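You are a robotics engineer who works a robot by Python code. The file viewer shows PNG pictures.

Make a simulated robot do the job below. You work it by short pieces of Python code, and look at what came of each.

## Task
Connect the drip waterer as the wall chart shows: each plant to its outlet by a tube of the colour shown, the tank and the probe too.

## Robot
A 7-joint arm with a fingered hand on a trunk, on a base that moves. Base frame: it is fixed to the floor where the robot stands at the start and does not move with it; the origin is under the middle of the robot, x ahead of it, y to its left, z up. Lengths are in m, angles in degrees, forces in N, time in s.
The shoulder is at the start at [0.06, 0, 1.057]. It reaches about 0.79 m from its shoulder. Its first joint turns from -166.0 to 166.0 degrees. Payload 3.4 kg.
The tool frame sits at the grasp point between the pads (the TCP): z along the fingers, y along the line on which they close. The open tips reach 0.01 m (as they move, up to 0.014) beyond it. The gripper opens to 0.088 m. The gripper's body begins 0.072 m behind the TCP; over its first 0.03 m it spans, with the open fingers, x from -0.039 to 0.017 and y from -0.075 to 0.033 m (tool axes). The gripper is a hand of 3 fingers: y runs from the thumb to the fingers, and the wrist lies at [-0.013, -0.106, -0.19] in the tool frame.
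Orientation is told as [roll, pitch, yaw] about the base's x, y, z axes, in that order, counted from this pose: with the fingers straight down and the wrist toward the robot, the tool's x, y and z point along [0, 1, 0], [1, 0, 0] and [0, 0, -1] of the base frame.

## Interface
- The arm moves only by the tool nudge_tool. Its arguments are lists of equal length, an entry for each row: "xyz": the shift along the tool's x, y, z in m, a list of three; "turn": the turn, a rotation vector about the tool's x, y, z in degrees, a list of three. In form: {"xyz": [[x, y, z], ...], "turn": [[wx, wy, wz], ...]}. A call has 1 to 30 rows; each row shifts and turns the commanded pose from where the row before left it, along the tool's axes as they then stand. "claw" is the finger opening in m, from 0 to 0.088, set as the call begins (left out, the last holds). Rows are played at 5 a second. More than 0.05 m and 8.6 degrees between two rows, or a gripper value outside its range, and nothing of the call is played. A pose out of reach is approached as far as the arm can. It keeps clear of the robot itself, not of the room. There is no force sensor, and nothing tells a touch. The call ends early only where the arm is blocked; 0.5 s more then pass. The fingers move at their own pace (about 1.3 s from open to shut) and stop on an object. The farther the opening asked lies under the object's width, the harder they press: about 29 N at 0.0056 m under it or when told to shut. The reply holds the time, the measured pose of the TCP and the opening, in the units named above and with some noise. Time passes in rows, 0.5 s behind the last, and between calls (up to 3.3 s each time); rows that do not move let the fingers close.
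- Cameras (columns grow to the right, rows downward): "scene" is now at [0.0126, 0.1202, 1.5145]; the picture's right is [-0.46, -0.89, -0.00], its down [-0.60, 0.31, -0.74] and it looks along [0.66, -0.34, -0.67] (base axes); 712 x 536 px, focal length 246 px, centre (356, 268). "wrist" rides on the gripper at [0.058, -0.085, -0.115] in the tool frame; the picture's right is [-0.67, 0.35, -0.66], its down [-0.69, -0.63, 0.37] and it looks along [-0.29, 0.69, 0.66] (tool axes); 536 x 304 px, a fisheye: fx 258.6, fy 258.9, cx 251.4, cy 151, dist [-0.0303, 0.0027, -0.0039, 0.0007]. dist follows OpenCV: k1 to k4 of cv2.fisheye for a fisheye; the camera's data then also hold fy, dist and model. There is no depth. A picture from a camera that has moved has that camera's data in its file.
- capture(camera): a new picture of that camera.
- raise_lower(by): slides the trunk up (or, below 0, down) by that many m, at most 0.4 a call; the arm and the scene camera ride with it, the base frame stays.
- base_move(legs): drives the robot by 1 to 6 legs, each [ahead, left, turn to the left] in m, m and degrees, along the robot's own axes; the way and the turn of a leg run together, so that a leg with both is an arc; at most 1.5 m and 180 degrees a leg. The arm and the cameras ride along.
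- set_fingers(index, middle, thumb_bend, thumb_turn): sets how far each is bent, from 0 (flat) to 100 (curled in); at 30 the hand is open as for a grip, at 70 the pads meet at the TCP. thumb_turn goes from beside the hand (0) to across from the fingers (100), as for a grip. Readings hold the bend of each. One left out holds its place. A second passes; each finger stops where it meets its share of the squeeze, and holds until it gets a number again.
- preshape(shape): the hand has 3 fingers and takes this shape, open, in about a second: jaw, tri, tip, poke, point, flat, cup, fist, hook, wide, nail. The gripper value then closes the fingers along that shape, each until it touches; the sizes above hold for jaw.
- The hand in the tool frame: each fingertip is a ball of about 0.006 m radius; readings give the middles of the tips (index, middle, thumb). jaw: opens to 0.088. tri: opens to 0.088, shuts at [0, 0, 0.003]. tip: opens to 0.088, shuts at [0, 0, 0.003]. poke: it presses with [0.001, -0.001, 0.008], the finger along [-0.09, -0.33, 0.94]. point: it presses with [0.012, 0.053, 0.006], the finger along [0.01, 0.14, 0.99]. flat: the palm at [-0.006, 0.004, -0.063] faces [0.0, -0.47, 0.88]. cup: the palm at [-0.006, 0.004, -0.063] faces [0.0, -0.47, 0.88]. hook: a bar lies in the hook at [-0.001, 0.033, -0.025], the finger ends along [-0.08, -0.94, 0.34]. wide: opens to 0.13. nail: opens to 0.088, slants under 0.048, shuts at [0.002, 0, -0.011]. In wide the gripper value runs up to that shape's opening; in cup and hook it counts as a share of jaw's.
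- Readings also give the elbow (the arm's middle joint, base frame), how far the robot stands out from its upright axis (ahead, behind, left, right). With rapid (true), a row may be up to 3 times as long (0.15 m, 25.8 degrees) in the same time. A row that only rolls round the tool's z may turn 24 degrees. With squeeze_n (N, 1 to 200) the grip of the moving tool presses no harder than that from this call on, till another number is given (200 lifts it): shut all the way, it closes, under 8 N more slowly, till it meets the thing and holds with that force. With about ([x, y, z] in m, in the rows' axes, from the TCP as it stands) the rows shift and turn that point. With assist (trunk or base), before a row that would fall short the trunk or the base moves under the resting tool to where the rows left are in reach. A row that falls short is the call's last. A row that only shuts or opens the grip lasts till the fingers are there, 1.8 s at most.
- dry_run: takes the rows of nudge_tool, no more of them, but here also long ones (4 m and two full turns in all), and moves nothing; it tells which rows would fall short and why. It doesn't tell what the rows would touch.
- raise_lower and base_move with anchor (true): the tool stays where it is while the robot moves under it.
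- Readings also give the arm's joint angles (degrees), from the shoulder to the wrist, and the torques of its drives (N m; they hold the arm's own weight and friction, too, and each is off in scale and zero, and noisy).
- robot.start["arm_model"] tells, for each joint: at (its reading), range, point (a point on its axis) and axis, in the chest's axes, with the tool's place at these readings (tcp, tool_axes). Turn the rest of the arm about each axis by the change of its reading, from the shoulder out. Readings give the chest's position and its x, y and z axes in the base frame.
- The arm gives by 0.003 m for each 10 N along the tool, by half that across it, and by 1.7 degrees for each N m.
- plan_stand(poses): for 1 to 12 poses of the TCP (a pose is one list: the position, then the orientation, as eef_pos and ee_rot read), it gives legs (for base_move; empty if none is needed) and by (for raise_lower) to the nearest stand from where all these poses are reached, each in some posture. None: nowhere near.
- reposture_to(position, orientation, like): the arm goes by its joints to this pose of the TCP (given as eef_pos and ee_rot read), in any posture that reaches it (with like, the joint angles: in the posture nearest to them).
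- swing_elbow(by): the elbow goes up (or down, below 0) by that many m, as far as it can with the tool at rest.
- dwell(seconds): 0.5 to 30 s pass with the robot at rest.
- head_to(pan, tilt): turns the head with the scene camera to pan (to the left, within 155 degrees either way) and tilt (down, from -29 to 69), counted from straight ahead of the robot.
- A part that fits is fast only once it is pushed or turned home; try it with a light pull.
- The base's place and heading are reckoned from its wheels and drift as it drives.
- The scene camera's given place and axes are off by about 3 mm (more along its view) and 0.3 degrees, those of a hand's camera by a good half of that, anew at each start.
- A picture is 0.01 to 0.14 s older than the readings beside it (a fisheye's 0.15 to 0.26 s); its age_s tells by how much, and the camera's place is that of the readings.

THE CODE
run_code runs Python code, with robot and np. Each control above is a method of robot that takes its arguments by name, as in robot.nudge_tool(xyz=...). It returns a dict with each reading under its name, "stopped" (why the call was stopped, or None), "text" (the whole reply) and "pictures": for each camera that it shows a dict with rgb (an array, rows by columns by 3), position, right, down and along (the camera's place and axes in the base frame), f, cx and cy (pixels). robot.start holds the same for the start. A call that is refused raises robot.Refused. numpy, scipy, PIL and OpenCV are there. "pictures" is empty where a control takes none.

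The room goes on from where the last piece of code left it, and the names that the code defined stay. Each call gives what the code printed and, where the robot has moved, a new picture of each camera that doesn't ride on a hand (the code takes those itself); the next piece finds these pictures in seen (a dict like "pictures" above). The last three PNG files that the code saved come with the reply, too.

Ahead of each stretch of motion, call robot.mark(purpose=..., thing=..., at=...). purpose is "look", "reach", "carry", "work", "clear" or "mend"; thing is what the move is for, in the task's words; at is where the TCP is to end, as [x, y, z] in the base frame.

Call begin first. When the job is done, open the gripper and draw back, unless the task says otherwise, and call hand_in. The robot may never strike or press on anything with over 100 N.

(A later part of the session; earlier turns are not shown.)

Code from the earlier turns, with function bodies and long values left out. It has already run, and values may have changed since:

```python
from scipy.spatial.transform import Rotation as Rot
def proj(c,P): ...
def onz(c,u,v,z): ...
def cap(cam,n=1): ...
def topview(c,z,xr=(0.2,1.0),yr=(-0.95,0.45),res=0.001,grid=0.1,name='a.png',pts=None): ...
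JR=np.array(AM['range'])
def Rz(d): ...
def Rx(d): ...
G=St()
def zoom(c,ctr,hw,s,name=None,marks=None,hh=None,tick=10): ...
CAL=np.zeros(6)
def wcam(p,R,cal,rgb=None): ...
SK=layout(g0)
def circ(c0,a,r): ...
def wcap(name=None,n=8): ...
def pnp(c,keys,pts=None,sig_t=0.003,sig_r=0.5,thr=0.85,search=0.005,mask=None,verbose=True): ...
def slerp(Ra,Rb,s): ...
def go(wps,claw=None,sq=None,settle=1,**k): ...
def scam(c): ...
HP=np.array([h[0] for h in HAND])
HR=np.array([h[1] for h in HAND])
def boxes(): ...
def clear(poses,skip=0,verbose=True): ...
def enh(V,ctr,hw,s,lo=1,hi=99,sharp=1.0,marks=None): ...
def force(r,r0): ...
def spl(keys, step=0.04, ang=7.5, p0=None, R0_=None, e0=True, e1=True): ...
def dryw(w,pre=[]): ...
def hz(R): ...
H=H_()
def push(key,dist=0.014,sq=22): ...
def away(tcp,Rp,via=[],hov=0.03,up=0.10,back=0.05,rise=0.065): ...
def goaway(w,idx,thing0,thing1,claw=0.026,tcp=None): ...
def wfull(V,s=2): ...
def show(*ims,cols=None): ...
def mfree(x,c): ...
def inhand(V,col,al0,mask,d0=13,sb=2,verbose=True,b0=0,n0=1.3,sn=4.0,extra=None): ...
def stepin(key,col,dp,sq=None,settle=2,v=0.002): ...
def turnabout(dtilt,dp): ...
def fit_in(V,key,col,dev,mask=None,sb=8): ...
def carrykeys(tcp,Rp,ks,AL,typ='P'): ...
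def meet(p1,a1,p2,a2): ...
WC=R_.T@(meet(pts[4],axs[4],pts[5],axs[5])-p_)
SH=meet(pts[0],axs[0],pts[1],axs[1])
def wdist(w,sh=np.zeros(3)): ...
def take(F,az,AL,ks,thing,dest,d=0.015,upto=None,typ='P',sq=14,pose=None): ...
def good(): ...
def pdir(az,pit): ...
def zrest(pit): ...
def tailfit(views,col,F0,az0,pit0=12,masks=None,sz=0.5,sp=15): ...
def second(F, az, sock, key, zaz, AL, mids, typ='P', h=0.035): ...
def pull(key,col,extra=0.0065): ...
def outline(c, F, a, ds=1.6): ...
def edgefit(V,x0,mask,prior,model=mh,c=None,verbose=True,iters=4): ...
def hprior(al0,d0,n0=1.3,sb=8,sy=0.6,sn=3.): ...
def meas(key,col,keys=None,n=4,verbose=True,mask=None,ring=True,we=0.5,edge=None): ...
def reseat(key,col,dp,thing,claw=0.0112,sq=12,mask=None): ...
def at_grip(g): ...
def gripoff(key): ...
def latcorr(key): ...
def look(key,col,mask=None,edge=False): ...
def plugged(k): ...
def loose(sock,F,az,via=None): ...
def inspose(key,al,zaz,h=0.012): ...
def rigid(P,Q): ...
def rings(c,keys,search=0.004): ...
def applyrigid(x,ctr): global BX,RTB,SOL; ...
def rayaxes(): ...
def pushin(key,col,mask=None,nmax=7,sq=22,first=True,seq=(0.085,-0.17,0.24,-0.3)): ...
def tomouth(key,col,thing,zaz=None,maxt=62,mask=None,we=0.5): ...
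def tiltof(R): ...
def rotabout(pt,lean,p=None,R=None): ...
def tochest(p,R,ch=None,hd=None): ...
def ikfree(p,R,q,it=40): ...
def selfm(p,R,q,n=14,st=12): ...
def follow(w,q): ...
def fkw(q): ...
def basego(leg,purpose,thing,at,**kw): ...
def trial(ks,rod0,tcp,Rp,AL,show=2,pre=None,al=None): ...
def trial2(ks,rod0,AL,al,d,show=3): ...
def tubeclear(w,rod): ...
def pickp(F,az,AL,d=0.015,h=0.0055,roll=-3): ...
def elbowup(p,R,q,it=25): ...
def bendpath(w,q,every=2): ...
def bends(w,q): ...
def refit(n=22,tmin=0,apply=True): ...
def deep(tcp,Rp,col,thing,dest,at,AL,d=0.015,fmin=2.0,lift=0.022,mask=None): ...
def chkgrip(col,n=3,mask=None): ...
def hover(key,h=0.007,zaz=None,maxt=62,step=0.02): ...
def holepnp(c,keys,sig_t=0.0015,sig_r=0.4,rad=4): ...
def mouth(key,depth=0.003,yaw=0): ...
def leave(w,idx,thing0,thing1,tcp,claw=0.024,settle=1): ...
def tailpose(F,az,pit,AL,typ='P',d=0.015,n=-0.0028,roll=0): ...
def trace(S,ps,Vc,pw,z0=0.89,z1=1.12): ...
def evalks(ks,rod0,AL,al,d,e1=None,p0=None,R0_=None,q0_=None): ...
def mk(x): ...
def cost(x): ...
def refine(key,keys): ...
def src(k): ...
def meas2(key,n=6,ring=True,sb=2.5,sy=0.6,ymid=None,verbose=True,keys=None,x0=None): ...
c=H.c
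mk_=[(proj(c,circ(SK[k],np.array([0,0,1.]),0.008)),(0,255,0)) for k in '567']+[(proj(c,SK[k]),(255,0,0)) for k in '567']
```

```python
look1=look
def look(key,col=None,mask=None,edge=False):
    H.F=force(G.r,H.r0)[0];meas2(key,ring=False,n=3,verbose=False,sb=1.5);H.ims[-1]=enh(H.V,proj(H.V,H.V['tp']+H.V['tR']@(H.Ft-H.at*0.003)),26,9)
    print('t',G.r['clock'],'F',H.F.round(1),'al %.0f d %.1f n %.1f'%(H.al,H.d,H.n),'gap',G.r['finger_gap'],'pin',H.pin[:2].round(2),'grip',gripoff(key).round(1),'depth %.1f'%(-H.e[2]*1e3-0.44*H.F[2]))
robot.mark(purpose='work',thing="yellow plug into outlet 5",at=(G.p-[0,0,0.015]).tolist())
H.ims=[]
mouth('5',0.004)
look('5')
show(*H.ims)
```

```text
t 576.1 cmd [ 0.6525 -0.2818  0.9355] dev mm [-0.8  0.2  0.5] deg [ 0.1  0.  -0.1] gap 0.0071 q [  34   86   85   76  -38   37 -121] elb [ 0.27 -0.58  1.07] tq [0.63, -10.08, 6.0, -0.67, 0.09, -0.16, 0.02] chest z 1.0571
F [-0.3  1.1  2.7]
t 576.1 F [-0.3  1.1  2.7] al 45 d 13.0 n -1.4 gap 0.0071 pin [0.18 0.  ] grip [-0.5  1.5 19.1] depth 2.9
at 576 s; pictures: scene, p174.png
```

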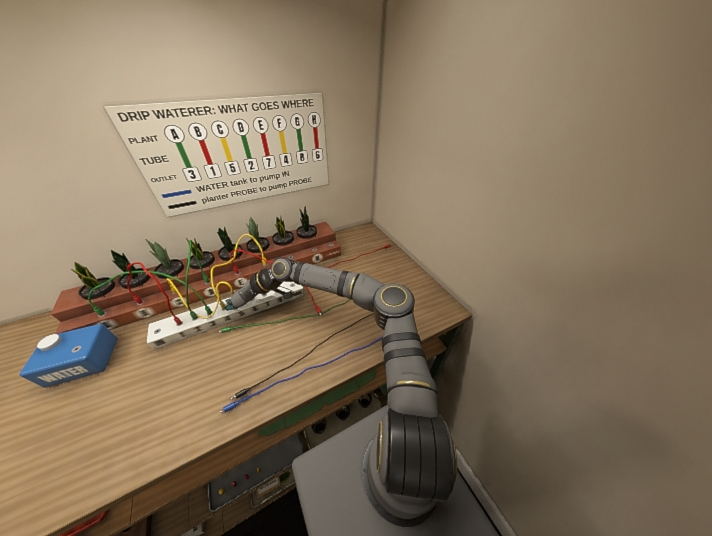

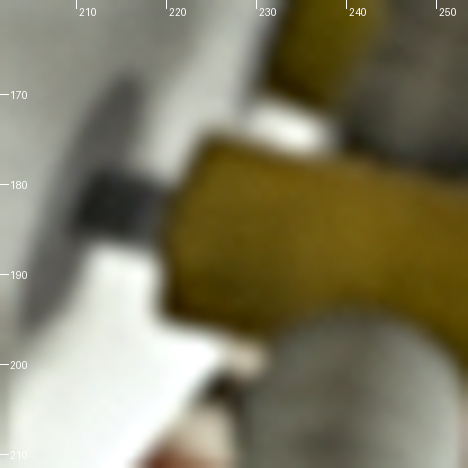

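```python
H.ims=[]
go([(G.p+[0.0028,0.0002,-0.0005],None,0.002),(G.p+[0.0028,0.0002,-0.0045],None,0.002)],settle=1,quiet=True);look('5')
show(*H.ims)
```

```text
t 577.7 F [-1.8 -0.1  7.1] al 46 d 14.5 n -0.5 gap 0.0067 pin [0.12 0.06] grip [ 1.   1.  16.3] depth 6.9
at 578 s; pictures: scene, p175.png
```

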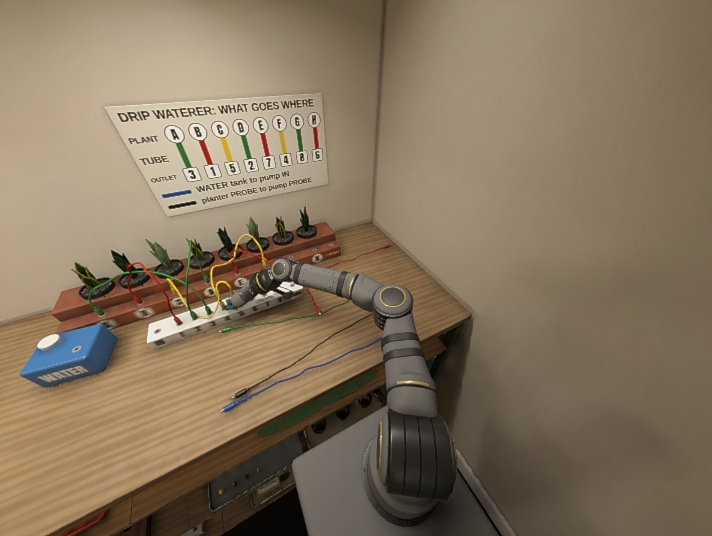

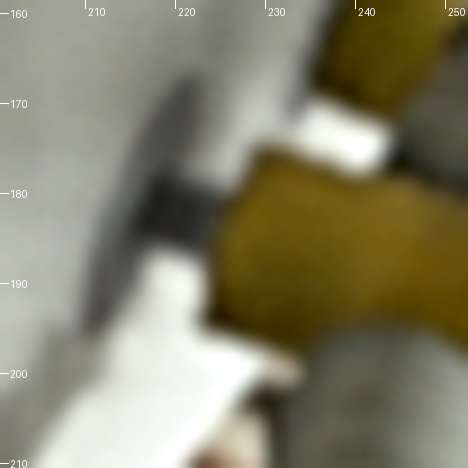

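```python
ry,lt=rayaxes();pm=np.array(G.r['eef_pos'])
pt=np.r_[SK['5'][:2],SK['5'][2]-0.004]+(G.p-pm)
p1,R1=rotabout(pt,lt*0.12);print(p1-G.p,tiltof(R1));clear([(p1-[0,0,0.003],R1)])
H.ims=[];H.x[5]=11.5
go([(p1-[0,0,0.001],R1,0.002),(p1-[0,0,0.0035],R1,0.002)],settle=1,quiet=True,ang=3.5);look('5')
show(*H.ims[-3:])
```

```text
[ 0.0015 -0.0011 -0.0006] 50.571025053129944
clearance mm (row, ball): {'pump': (0, 0, 3), 'plug4': (3, 0, 2)}
t 578.8 F [-1.6 -0.3 11.6] al 44 d 9.7 n -1.8 gap 0.0068 pin [0.06 0.16] grip [ 3.7 -0.9 13.7] depth 3.8
at 579 s; pictures: scene, p176.png
```

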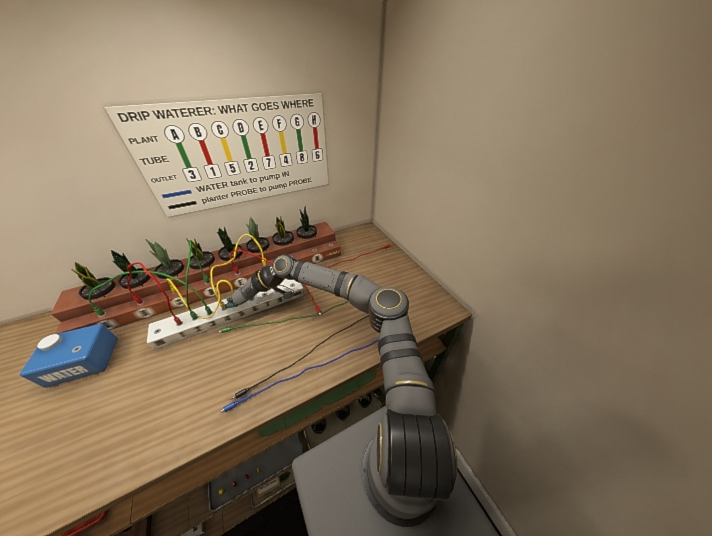

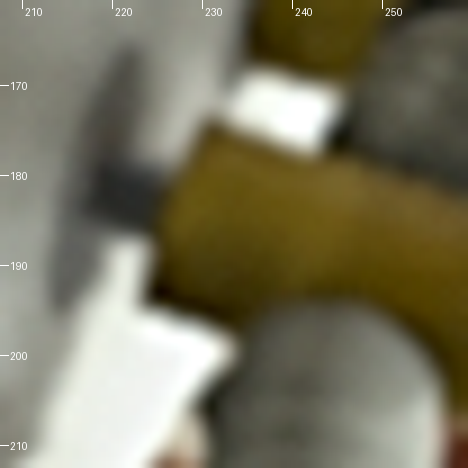

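```python
ry,lt=rayaxes();pm=np.array(G.r['eef_pos'])
pt=np.r_[SK['5'][:2],SK['5'][2]-0.005]+(G.p-pm)
p1,R1=rotabout(pt,-ry*0.11);print(p1-G.p,tiltof(R1));clear([(p1,R1)])
H.ims=[]
go([(p1-[0,0,0.0005],R1,0.002)],settle=1,quiet=True,ang=3.5);look('5')
show(*H.ims[-3:])
```

```text
[ 0.0008  0.0012 -0.0011] 45.28431169570072
clearance mm (row, ball): {'pump': (1, 0, 3), 'plug4': (-1, 0, 7)}
t 579.8 F [-2.4  0.6 11.3] al 46 d 9.9 n -1.7 gap 0.0074 pin [-0.03  0.03] grip [ 4.1  1.2 12.5] depth 4.8
at 580 s; pictures: scene, p177.png
```

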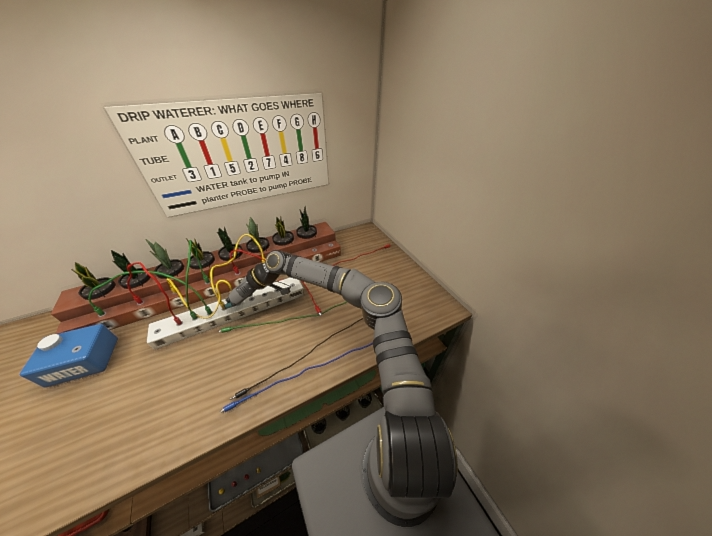

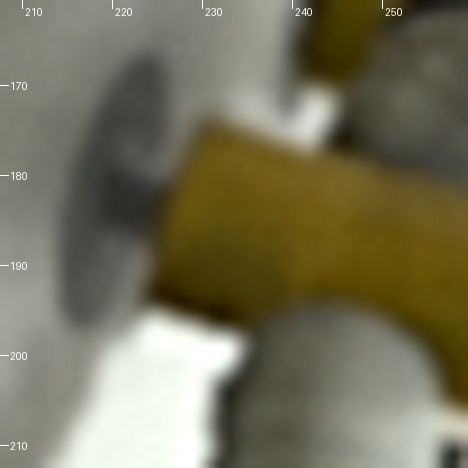

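```python
ry,lt=rayaxes();pm=np.array(G.r['eef_pos'])
pt=np.r_[SK['5'][:2],SK['5'][2]-0.006]+(G.p-pm)
p1,R1=rotabout(pt,ry*0.07-lt*0.03);dz=np.array([0,0,0.003]);print(p1-G.p,tiltof(R1))
H.ims=[]
go([(G.p-dz,G.R,0.002),(p1-dz,R1,0.002)],settle=1,quiet=True,ang=3);look('5')
clear([(np.array(G.r['eef_pos']),G.R)])
show(*H.ims[-3:])
```

```text
[-0.0009 -0.0005  0.0009] 49.56762831186744
t 581.1 F [-1.3  0.9  9.8] al 49 d 9.5 n -1.6 gap 0.0074 pin [-0.01  0.04] grip [3.9 0.  9.6] depth 7.9
clearance mm (row, ball): {'pump': (0, 0, 3), 'plug4': (3, 0, 2)}
at 581 s; pictures: scene, p178.png
```

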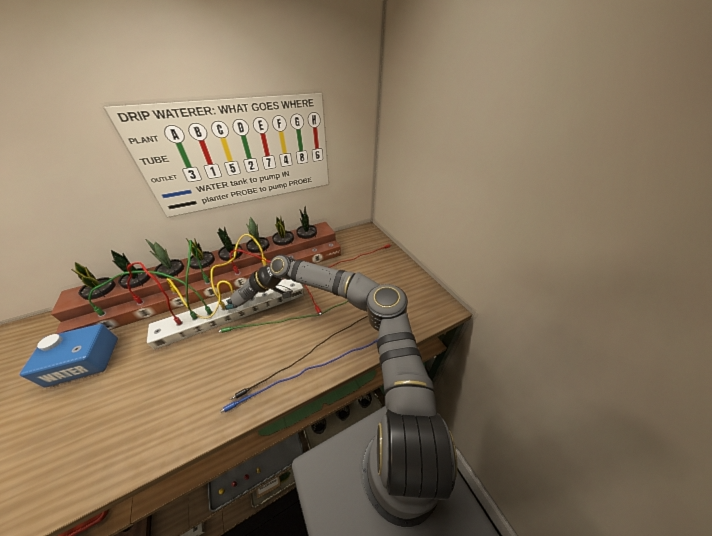

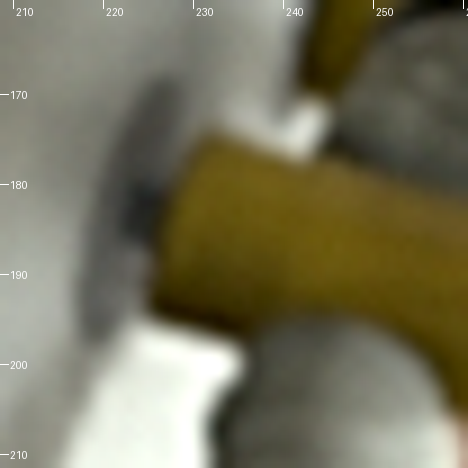

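```python
print(G.R.round(3));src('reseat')
H.devp=np.array(G.r['eef_pos'])-G.p+[0,0,0.002]
V=wcap(None,8);Vp=wcam(G.p+H.devp,G.R,CAL,V['rgb']);c=pnp(Vp,['6','7'],search=0.005,sig_t=0.002)
print((c['tp']-G.p)*1e3);clear([(c['tp'],c['tR'])])
P=c['tp']+HP@c['tR'].T;print(((P[:,2]-HR-0.9213)*1e3).round(0))
show(enh(V,(225,215),60,7))
```

```text
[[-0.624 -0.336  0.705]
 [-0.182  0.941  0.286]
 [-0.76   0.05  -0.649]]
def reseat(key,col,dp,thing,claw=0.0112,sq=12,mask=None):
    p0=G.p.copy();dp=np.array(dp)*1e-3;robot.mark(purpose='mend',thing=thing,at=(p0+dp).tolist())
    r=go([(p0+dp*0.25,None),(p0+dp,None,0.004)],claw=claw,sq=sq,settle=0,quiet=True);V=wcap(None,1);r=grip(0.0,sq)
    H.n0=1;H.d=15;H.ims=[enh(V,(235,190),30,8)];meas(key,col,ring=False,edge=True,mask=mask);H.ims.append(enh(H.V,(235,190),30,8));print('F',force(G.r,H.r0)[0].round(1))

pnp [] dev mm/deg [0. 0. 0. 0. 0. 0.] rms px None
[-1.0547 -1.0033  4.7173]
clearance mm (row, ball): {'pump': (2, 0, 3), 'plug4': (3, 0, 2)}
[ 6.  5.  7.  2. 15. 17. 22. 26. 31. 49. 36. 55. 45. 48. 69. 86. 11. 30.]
at 581 s; pictures: p179.png
```

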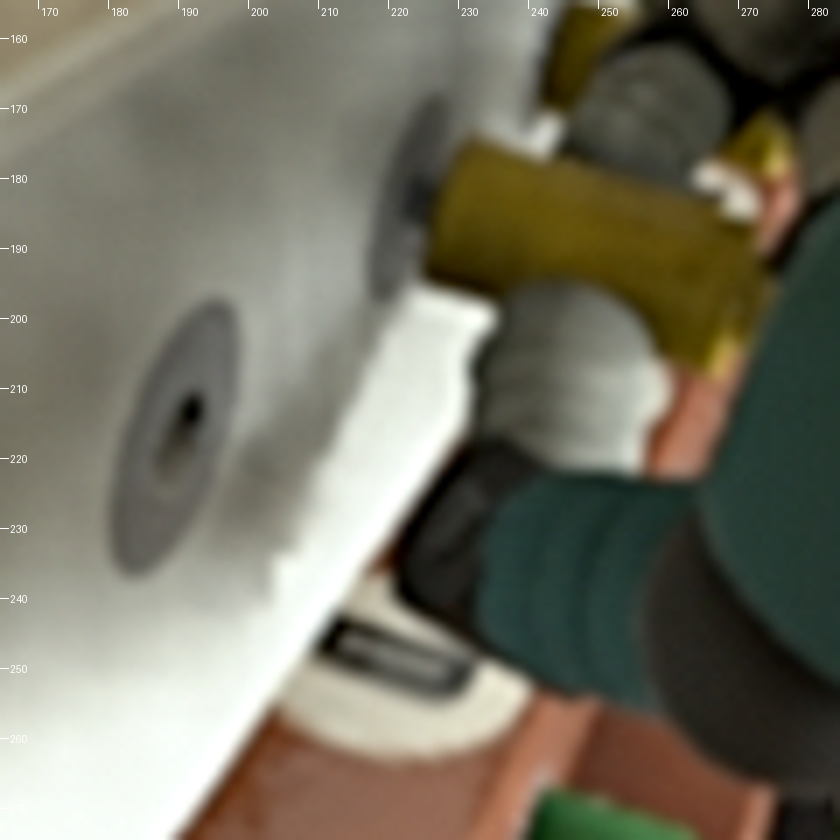

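```python
ry,lt=rayaxes();pm=np.array(G.r['eef_pos'])
pt=np.r_[SK['5'][:2],SK['5'][2]-0.006]+(G.p-pm)
p1,R1=rotabout(pt,ry*0.06);dz=np.array([0,0,0.0036]);print(p1-G.p,tiltof(R1))
H.ims=[]
go([(G.p-dz,G.R,0.002),(p1-dz,R1,0.002)],settle=1,quiet=True,ang=3);look('5')
show(*H.ims[-3:])
```

```text
[-0.0004 -0.0005  0.0006] 52.45965883844685
t 582.6 F [-1.7  1.  13.3] al 49 d 9.4 n -2.1 gap 0.0074 pin [0.03 0.08] grip [2.4 0.7 9.3] depth 9.9
at 583 s; pictures: scene, p180.png
```

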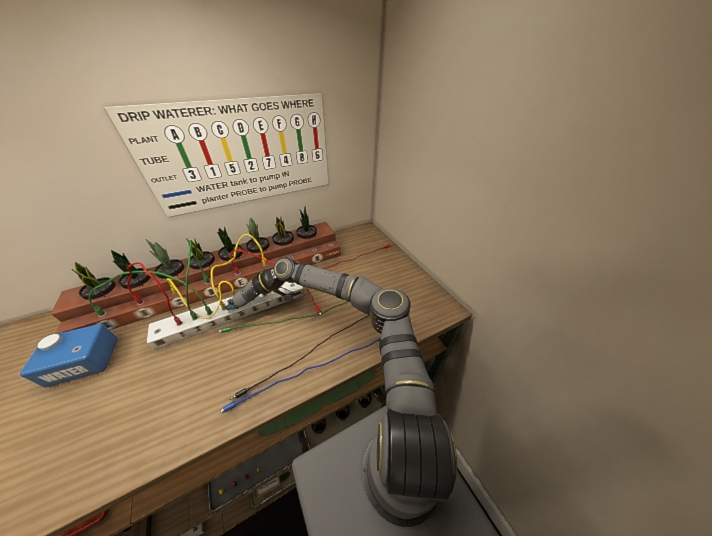

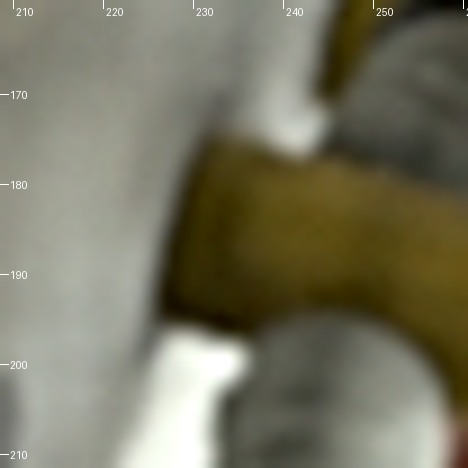

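```python
H.ims=[]
pull('5','yellow',extra=0.006)
print(G.r['finger_gap'])
S=scam(cap('scene',6))
show(*H.ims[-3:]);show(zoom(S,(290,320),130,5,hh=100))
```

```text
pull F [ 0.8  0.3 -6.4]
0.0055
at 584 s; pictures: scene, p181.png, p182.png
```

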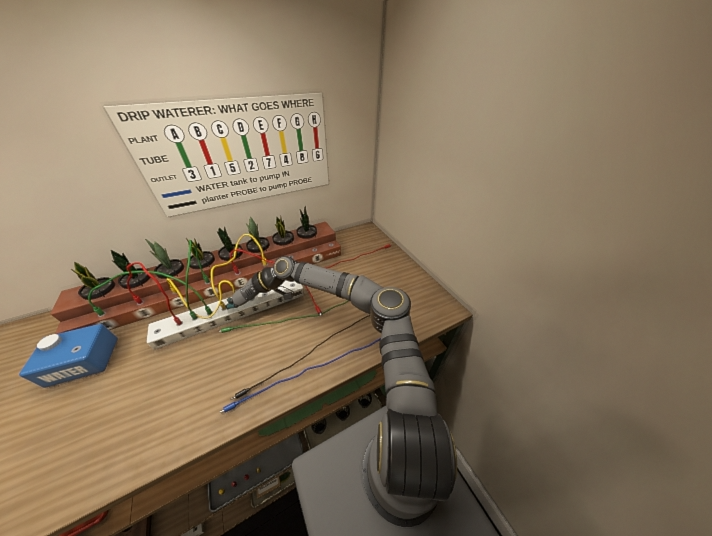

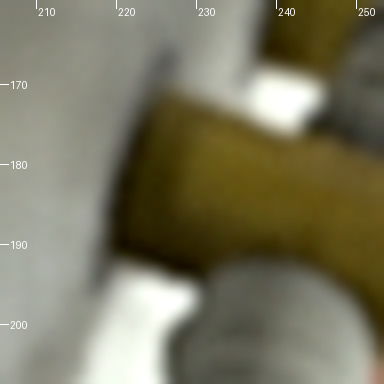

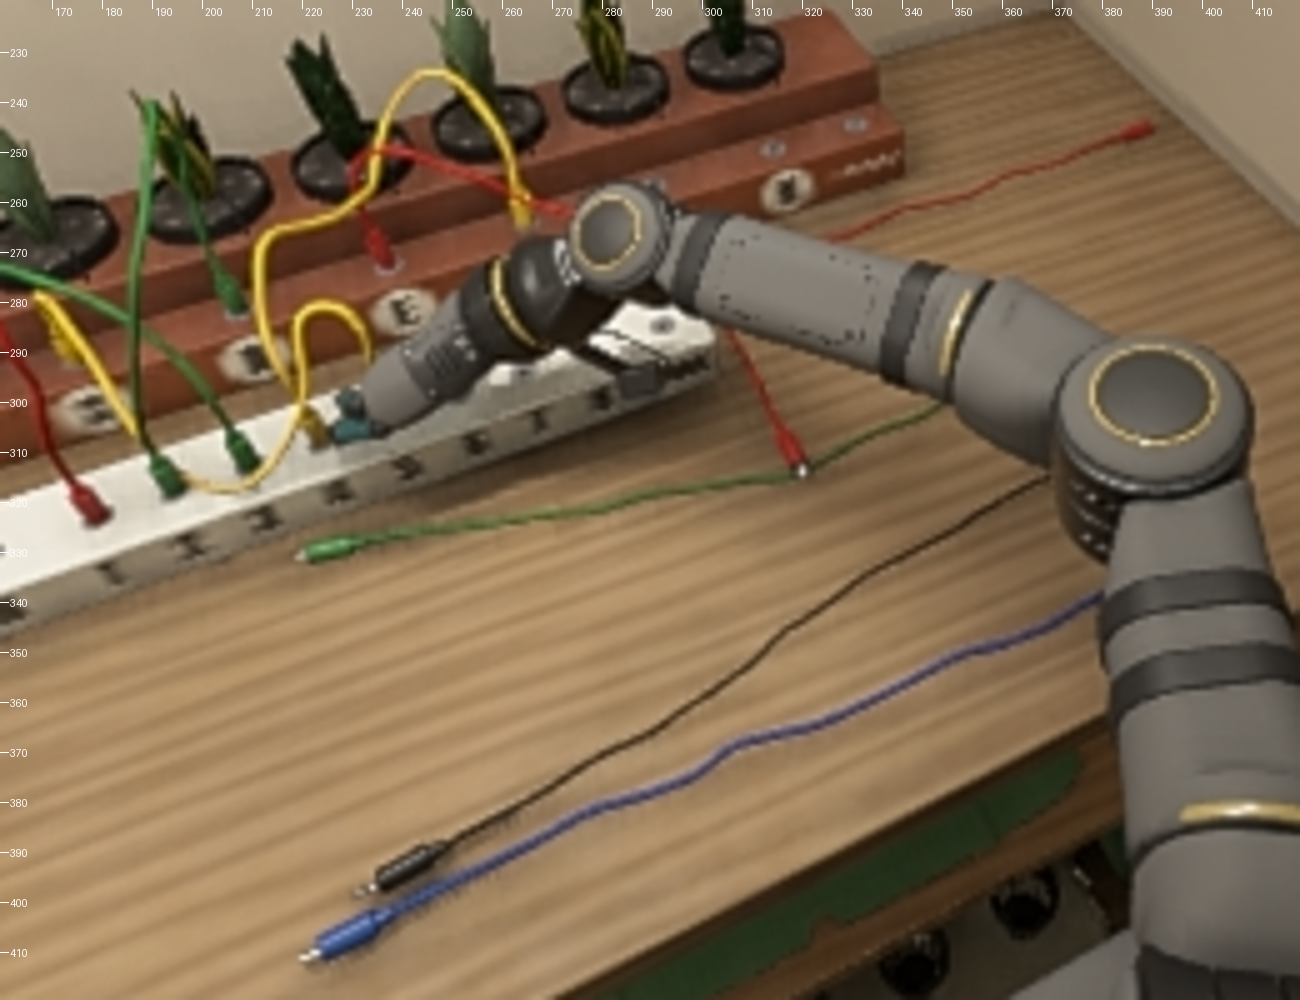

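```python
plugged('5')
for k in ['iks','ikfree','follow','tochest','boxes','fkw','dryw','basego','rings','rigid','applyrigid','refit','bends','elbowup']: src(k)
am=robot.start['arm_model'];print([ (j['range']) for j in am['joints']] if 'joints' in am else am)
print(SH,WC)
```

```text
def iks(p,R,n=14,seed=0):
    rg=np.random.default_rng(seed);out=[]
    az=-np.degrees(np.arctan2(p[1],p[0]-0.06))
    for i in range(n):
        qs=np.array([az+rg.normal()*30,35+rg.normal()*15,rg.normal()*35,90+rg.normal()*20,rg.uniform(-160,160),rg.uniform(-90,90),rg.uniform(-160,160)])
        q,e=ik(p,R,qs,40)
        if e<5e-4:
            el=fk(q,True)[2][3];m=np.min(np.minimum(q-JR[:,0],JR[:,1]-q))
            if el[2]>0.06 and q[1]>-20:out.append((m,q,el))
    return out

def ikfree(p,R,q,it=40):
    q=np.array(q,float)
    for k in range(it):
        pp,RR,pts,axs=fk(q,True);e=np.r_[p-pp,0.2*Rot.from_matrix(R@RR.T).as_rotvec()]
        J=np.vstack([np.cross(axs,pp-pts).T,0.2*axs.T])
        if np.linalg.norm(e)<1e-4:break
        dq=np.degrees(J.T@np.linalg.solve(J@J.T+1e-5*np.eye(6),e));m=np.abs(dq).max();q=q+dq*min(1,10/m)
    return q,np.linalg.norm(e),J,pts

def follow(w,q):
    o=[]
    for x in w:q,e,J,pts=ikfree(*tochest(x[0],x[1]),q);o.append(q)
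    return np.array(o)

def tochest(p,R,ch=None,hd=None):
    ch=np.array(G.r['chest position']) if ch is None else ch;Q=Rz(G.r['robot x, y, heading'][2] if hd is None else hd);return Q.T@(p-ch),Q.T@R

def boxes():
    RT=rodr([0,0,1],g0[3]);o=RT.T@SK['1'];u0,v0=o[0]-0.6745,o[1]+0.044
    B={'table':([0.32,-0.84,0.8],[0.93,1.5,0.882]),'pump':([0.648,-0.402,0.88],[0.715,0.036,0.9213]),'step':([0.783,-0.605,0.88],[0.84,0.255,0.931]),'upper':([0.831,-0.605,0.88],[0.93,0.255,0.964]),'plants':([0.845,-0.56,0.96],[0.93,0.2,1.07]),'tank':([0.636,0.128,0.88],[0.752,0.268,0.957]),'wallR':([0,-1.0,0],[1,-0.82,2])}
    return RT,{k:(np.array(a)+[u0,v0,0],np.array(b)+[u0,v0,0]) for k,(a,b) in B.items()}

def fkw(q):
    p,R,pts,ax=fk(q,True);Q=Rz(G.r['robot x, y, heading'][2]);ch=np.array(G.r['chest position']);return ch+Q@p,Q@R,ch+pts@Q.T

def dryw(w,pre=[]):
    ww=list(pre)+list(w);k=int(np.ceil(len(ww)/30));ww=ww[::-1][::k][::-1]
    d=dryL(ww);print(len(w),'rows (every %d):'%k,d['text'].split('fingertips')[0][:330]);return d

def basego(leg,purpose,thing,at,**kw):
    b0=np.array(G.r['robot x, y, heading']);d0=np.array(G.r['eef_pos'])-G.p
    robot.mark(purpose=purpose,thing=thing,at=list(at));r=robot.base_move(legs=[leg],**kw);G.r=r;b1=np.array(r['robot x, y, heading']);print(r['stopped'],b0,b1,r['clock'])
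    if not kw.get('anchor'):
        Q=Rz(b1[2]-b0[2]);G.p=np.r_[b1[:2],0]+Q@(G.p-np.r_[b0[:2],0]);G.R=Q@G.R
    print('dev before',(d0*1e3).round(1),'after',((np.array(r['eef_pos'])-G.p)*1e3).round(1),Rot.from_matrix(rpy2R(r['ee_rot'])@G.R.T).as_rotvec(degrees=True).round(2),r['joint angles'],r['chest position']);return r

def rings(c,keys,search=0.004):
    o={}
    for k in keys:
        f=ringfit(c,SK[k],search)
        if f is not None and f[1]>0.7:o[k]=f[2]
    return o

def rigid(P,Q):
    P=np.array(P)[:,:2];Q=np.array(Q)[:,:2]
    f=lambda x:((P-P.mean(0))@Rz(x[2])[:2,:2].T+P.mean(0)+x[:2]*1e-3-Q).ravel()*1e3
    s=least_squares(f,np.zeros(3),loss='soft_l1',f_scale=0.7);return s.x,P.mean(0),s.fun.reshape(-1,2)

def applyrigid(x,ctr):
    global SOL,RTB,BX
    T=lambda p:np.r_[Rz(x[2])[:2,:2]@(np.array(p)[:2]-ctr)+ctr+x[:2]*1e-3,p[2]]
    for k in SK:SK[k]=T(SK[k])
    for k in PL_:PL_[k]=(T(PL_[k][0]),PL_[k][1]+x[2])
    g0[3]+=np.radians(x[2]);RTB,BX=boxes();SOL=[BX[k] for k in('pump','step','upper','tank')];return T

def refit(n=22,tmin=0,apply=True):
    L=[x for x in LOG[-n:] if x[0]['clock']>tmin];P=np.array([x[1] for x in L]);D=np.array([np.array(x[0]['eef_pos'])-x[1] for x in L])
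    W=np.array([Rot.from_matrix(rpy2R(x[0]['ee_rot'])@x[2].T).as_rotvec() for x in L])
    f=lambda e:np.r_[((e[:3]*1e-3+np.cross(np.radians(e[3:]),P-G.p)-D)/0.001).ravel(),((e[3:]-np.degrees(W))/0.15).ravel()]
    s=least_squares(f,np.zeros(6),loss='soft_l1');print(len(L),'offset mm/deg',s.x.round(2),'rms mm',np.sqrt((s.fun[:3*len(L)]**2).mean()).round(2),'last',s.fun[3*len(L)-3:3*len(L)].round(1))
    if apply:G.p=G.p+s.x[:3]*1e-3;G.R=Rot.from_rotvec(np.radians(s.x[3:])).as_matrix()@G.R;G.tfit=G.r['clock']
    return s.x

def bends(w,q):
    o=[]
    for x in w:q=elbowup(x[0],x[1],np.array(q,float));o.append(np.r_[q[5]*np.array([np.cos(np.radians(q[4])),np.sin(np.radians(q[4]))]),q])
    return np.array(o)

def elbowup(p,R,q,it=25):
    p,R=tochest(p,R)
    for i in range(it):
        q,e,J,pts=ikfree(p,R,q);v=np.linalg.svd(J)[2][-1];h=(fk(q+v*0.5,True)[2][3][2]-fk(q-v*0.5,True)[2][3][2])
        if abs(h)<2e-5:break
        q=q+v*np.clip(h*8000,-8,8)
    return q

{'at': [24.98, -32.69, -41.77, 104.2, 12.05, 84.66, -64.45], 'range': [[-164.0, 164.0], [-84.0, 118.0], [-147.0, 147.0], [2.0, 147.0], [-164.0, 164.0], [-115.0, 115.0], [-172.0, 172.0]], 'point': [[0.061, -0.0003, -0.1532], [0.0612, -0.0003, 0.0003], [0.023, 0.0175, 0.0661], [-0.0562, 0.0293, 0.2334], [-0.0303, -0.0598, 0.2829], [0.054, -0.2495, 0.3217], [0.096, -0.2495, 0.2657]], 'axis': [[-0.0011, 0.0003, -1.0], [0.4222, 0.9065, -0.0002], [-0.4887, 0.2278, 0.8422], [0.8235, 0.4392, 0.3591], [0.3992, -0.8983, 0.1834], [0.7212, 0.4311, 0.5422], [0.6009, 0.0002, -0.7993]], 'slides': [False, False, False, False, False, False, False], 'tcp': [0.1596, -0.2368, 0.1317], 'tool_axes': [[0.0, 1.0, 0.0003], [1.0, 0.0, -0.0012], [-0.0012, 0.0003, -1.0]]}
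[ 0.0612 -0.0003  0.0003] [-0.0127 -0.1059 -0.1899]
at 584 s; pictures: none, as the robot has not moved
```

```python
def bestq(p,R,ch,hd=-7.7,n=10,seed=0):
    pc,Rc=tochest(p,R,ch,hd);rg=np.random.default_rng(seed);best=None
    azb=-np.degrees(np.arctan2(pc[1],pc[0]-0.06))
    for j3 in (-60,-30,0,30,60,85):
      for j7 in (-120,-40):
        q=np.array([azb+j3*0.4,50+abs(j3)*0.2,j3,70,0,70,j7],float)
        q,e,J,pts=ikfree(pc,Rc,q,30)
        if e<5e-4:
            m=np.min(np.minimum(q-JR[:,0],JR[:,1]-q))
            if pts[3][2]>0.0 and q[3]>12 and (best is None or m>best[0]):best=(m,q,ch+Rz(hd)@pts[3])
    return best
for ysh in (-0.42,-0.57):
    ch=np.array([-0.002-(0.019 if ysh<-0.5 else 0),ysh,1.057]);print('chest',ch)
    for x in (0.38,0.45,0.52):
        for y in (-0.5,-0.62,-0.75):
            o=[]
            for az_ in (180,200,220,240,260):
                t_,R_=pickp(np.array([x,y,0.888]),az_,60);b=bestq(t_,R_,ch)
                o.append('  --  ' if b is None else '%3.0f/%3.0f/%4.0f'%(b[0],b[1][5],b[1][6]))
            print(x,y,o)
```

```text
chest [-0.002 -0.42   1.057]
0.38 -0.5 [' 30/ 85/ -90', ' 23/ 92/-108', ' 20/ 95/-127', ' 23/ 92/-146', ' 25/ 88/-147']
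0.38 -0.62 [' 15/100/-106', ' 12/103/-126', ' 15/100/-146', ' 21/ 94/-150', ' 21/ 90/-151']
0.38 -0.75 ['  --  ', '  --  ', ' -2/117/-158', ' 12/103/-159', ' 13/102/-159']
0.45 -0.5 [' 18/ 97/ -87', '  9/106/-106', '  6/109/-125', '  9/106/-146', ' 17/ 98/-151']
0.45 -0.62 ['  --  ', '  --  ', '  --  ', '  7/108/-158', ' 15/100/-156']
0.45 -0.75 ['  --  ', '  --  ', '  --  ', '  --  ', '  2/107/-170']
0.52 -0.5 ['  --  ', '  --  ', '  --  ', '  --  ', '  --  ']
0.52 -0.62 ['  --  ', '  --  ', '  --  ', '  --  ', '  --  ']
0.52 -0.75 ['  --  ', '  --  ', '  --  ', '  --  ', '  --  ']
chest [-0.021 -0.57   1.057]
0.38 -0.5 [' 42/ 73/ -72', ' 30/ 85/ -87', ' 21/ 94/-105', ' 17/ 98/-124', ' 18/ 97/-136']
0.38 -0.62 [' 31/ 84/ -87', ' 22/ 93/-105', ' 18/ 97/-124', ' 19/ 96/-135', ' 24/ 91/-146']
0.38 -0.75 [' 15/100/-104', ' 10/105/-123', ' 12/103/-136', ' 18/ 97/-148', ' 22/ 92/-150']
0.45 -0.5 [' 29/ 86/ -76', ' 14/101/ -86', '  2/113/-105', ' -2/117/-124', '  3/112/-145']
0.45 -0.62 [' 18/ 97/ -84', '  6/109/-102', '  0/115/-122', '  4/111/-137', ' 13/102/-156']
0.45 -0.75 ['  --  ', '  --  ', '  --  ', '  1/114/-156', ' 13/102/-158']
0.52 -0.5 ['  --  ', '  --  ', '  --  ', '  --  ', '  --  ']
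0.52 -0.62 ['  --  ', '  --  ', '  --  ', '  --  ', '  --  ']
0.52 -0.75 ['  --  ', '  --  ', '  --  ', '  --  ', '  --  ']
at 584 s; pictures: none, as the robot has not moved
```

```python
S=scam(cap('scene',10))
RT,B=boxes()
def corners(k):
    a,b=B[k];return [(RT@np.array([x,y,b[2]])) for x,y in((a[0],a[1]),(b[0],a[1]),(b[0],b[1]),(a[0],b[1]),(a[0],a[1]))]
for k in('pump','step','wallR','table'):print(k,np.array(corners(k))[:4,:2].round(3).tolist())
for uv in [(326,267),(333,264.5),(340,261),(352,258),(365,252),(383,246.5),(391,245)]:print(uv,onz(S,*uv,0.885).round(3))
topview(S,0.885,xr=(0.22,0.85),yr=(-0.98,-0.1),res=0.0006,name='a.png')
```

```text
pump [[0.593, -0.481], [0.66, -0.489], [0.715, -0.055], [0.649, -0.047]]
step [[0.702, -0.699], [0.758, -0.707], [0.867, 0.147], [0.81, 0.154]]
wallR [[-0.125, -0.993], [0.867, -1.119], [0.89, -0.94], [-0.102, -0.814]]
table [[0.213, -0.874], [0.818, -0.951], [1.113, 1.37], [0.508, 1.447]]
(326, 267) [ 0.672 -0.614  0.885]
(333, 264.5) [ 0.669 -0.643  0.885]
(340, 261) [ 0.671 -0.677  0.885]
(352, 258) [ 0.659 -0.726  0.885]
(365, 252) [ 0.661 -0.792  0.885]
(383, 246.5) [ 0.648 -0.877  0.885]
(391, 245) [ 0.636 -0.912  0.885]
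at 584 s; pictures: a.png
```

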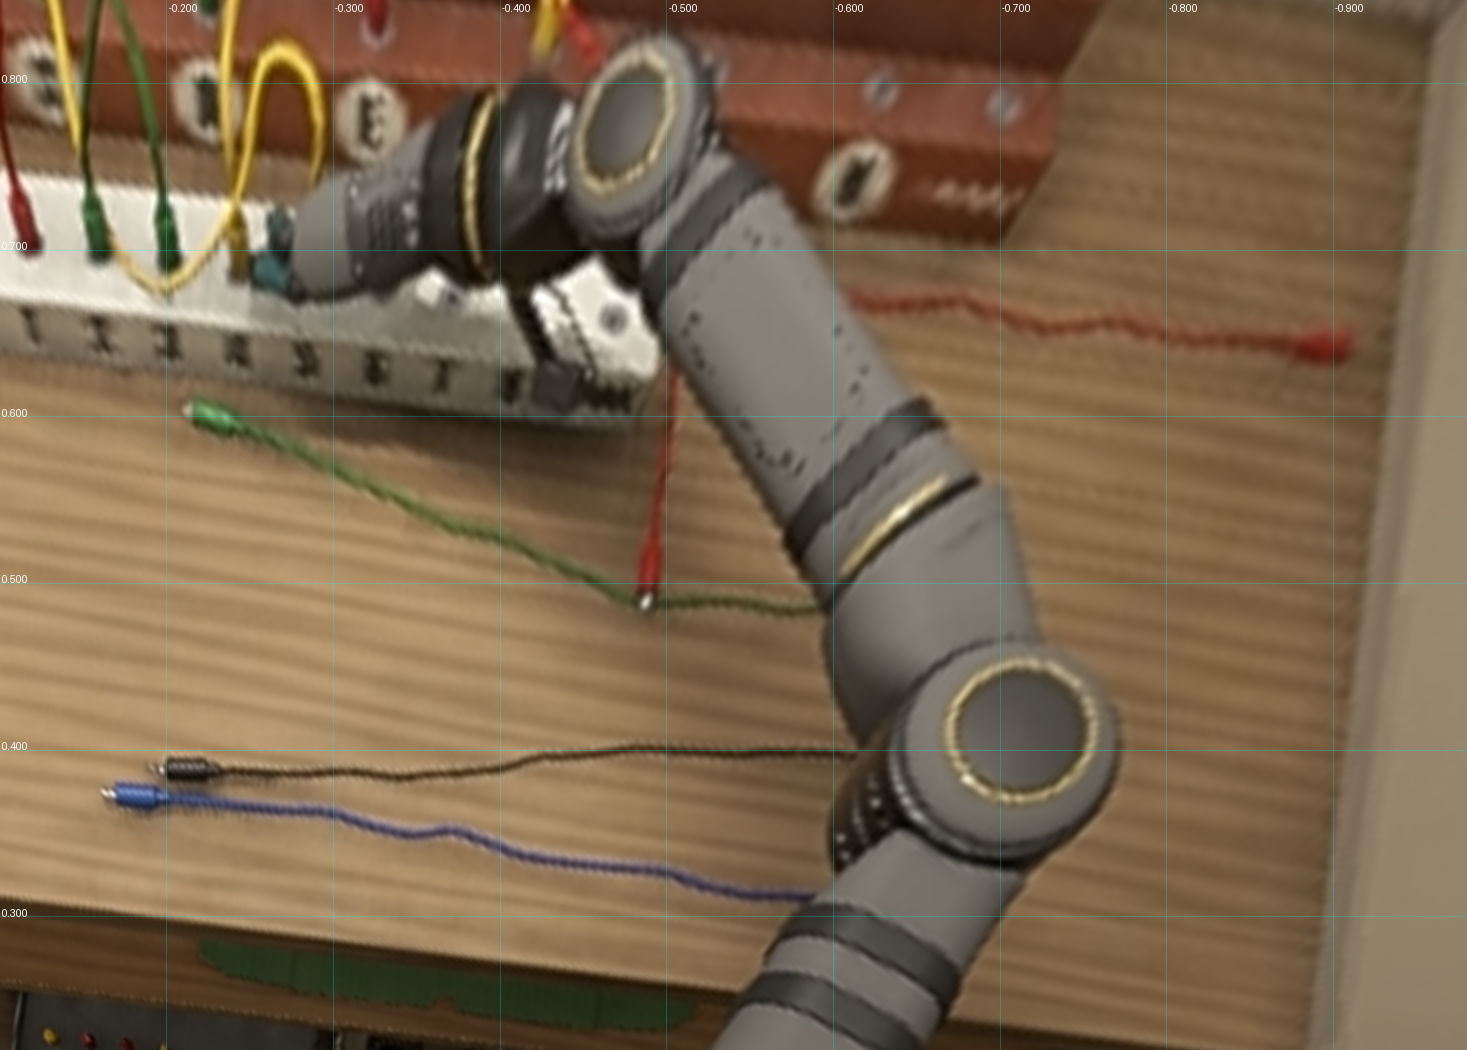

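```python
IT=np.array([0.001,0.049,0.002])
def rakepose(P,yaz,tilt=11,side=0):
    R=Rz(yaz)@Rot.from_rotvec([0,np.radians(tilt),0]).as_matrix()@Rx(side)@np.array([[0,1,0],[1,0,0],[0,0,-1.]]).T
    return np.array(P,float)-R@IT,R
p_r,R_r=rakepose((0.688,-0.61,0.8885),-8)
print(p_r,R_r.round(2),'thumb',p_r+R_r@np.array([0,-0.051,0.002]))
b=hz(G.R)
w,idx=spl([(G.p-b*0.02+[0,0,.018],None,2),(G.p-b*0.06+[0,0,.055],slerp(G.R,R_r,0.06)),(np.array([0.555,-0.42,1.0]),slerp(G.R,R_r,0.5)),(np.array([0.60,-0.565,0.975]),slerp(G.R,R_r,0.92)),(p_r+[0,0,0.055],R_r,1.2)])
print(len(w),idx,wdist(w).round(2));clear(w);print(follow(w+[(p_r,R_r)],G.r['joint angles']).round(0)[::2])
dryw(w+[(p_r,R_r)])
print(wdist([(p_r,R_r)]))
```

```text
[ 0.6406 -0.6043  0.8998] [[ 0.14  0.97 -0.19]
 [ 0.99 -0.14  0.03]
 [ 0.   -0.19 -0.98]] thumb [ 0.5907 -0.5973  0.9076]
21 [2, 4, 12, 19, 21] [0.5  0.48 0.45 0.43 0.41 0.4  0.39 0.38 0.37 0.37 0.38 0.38 0.39 0.41 0.42 0.44 0.46 0.48 0.5  0.54 0.55]
clearance mm (row, ball): {'pump': (9, 0, 3), 'plug4': (8, 0, 2), 'plug5': (-4, 0, 0)}
[[  34.   87.   86.   74.  -35.   40. -121.]
 [  46.   78.   87.   91.  -34.   33. -109.]
 [  54.   69.   85.  102.  -31.   23.  -95.]
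 [  61.   57.   83.  110.  -27.   15.  -80.]
 [  64.   45.   81.  113.  -20.   11.  -67.]
 [  65.   36.   77.  112.  -13.   13.  -57.]
 [  60.   30.   68.  108.   -9.   17.  -47.]
 [  48.   27.   52.  100.   -9.   23.  -34.]
 [  36.   31.   38.   89.  -13.   32.  -18.]
 [  29.   40.   29.   72.  -16.   43.   -8.]
 [  22.   56.   25.   45.  -18.   56.   -5.]]
22 rows (every 1): every row is in reach

[0.5462]
at 584 s; pictures: scene
```

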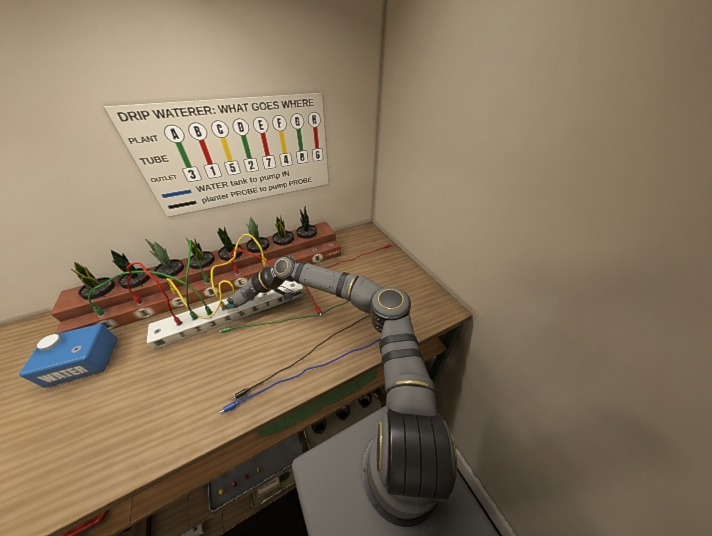

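```python
robot.mark(purpose='clear',thing='yellow plug in outlet 5',at=w[idx[1]-1][0].tolist())
go([(G.p,None)]+w[:idx[1]+1],claw=0.024,sq=8,settle=0,ang=8.5,quiet=True);H.Vrel=wcap(None,2)
robot.mark(purpose='reach',thing='red tube for plant H, whose plug lies behind the pump',at=p_r.tolist())
go(w[idx[1]+1:],claw=0.088,ang=8.5)
print(G.r['fingertips'])
V=wcap();S=scam(cap('scene',6))
tb=np.array([[0.675,-0.56,0.885],[0.672,-0.614,0.885],[0.669,-0.643,0.885],[0.671,-0.677,0.885],[0.659,-0.726,0.885]])
face=np.array([[0.727,-0.5,0.882],[0.702,-0.699,0.882]]);face=np.linspace(face[0],face[1],10)
show(zoom(V,(268,152),268,3,hh=152,tick=50,marks=[(proj(V,tb),(255,0,255)),(proj(V,face),(0,255,255)),(proj(V,np.array([0.688,-0.61,0.8885])),(255,255,0))]))
show(wfull(H.Vrel,1),zoom(S,(280,290),120,4,hh=80),cols=2)
```

```text
t 590.5 cmd [ 0.6406 -0.6043  0.9548] dev mm [-0.3 -1.9 -0.6] deg [ 0.2 -0.   0.1] gap 0.0828 q [ 21  57  24  44 -18  56  -5] elb [ 0.27 -0.53  1.18] tq [-0.16, -13.05, 1.77, -5.87, 0.03, -0.33, 0.06] chest z 1.0572
[[0.001, 0.0485, 0.0021], [-0.0071, -0.0028, -0.0389], [0.0005, -0.0499, 0.001]]
at 590 s; pictures: scene, p183.png, p184.png
```

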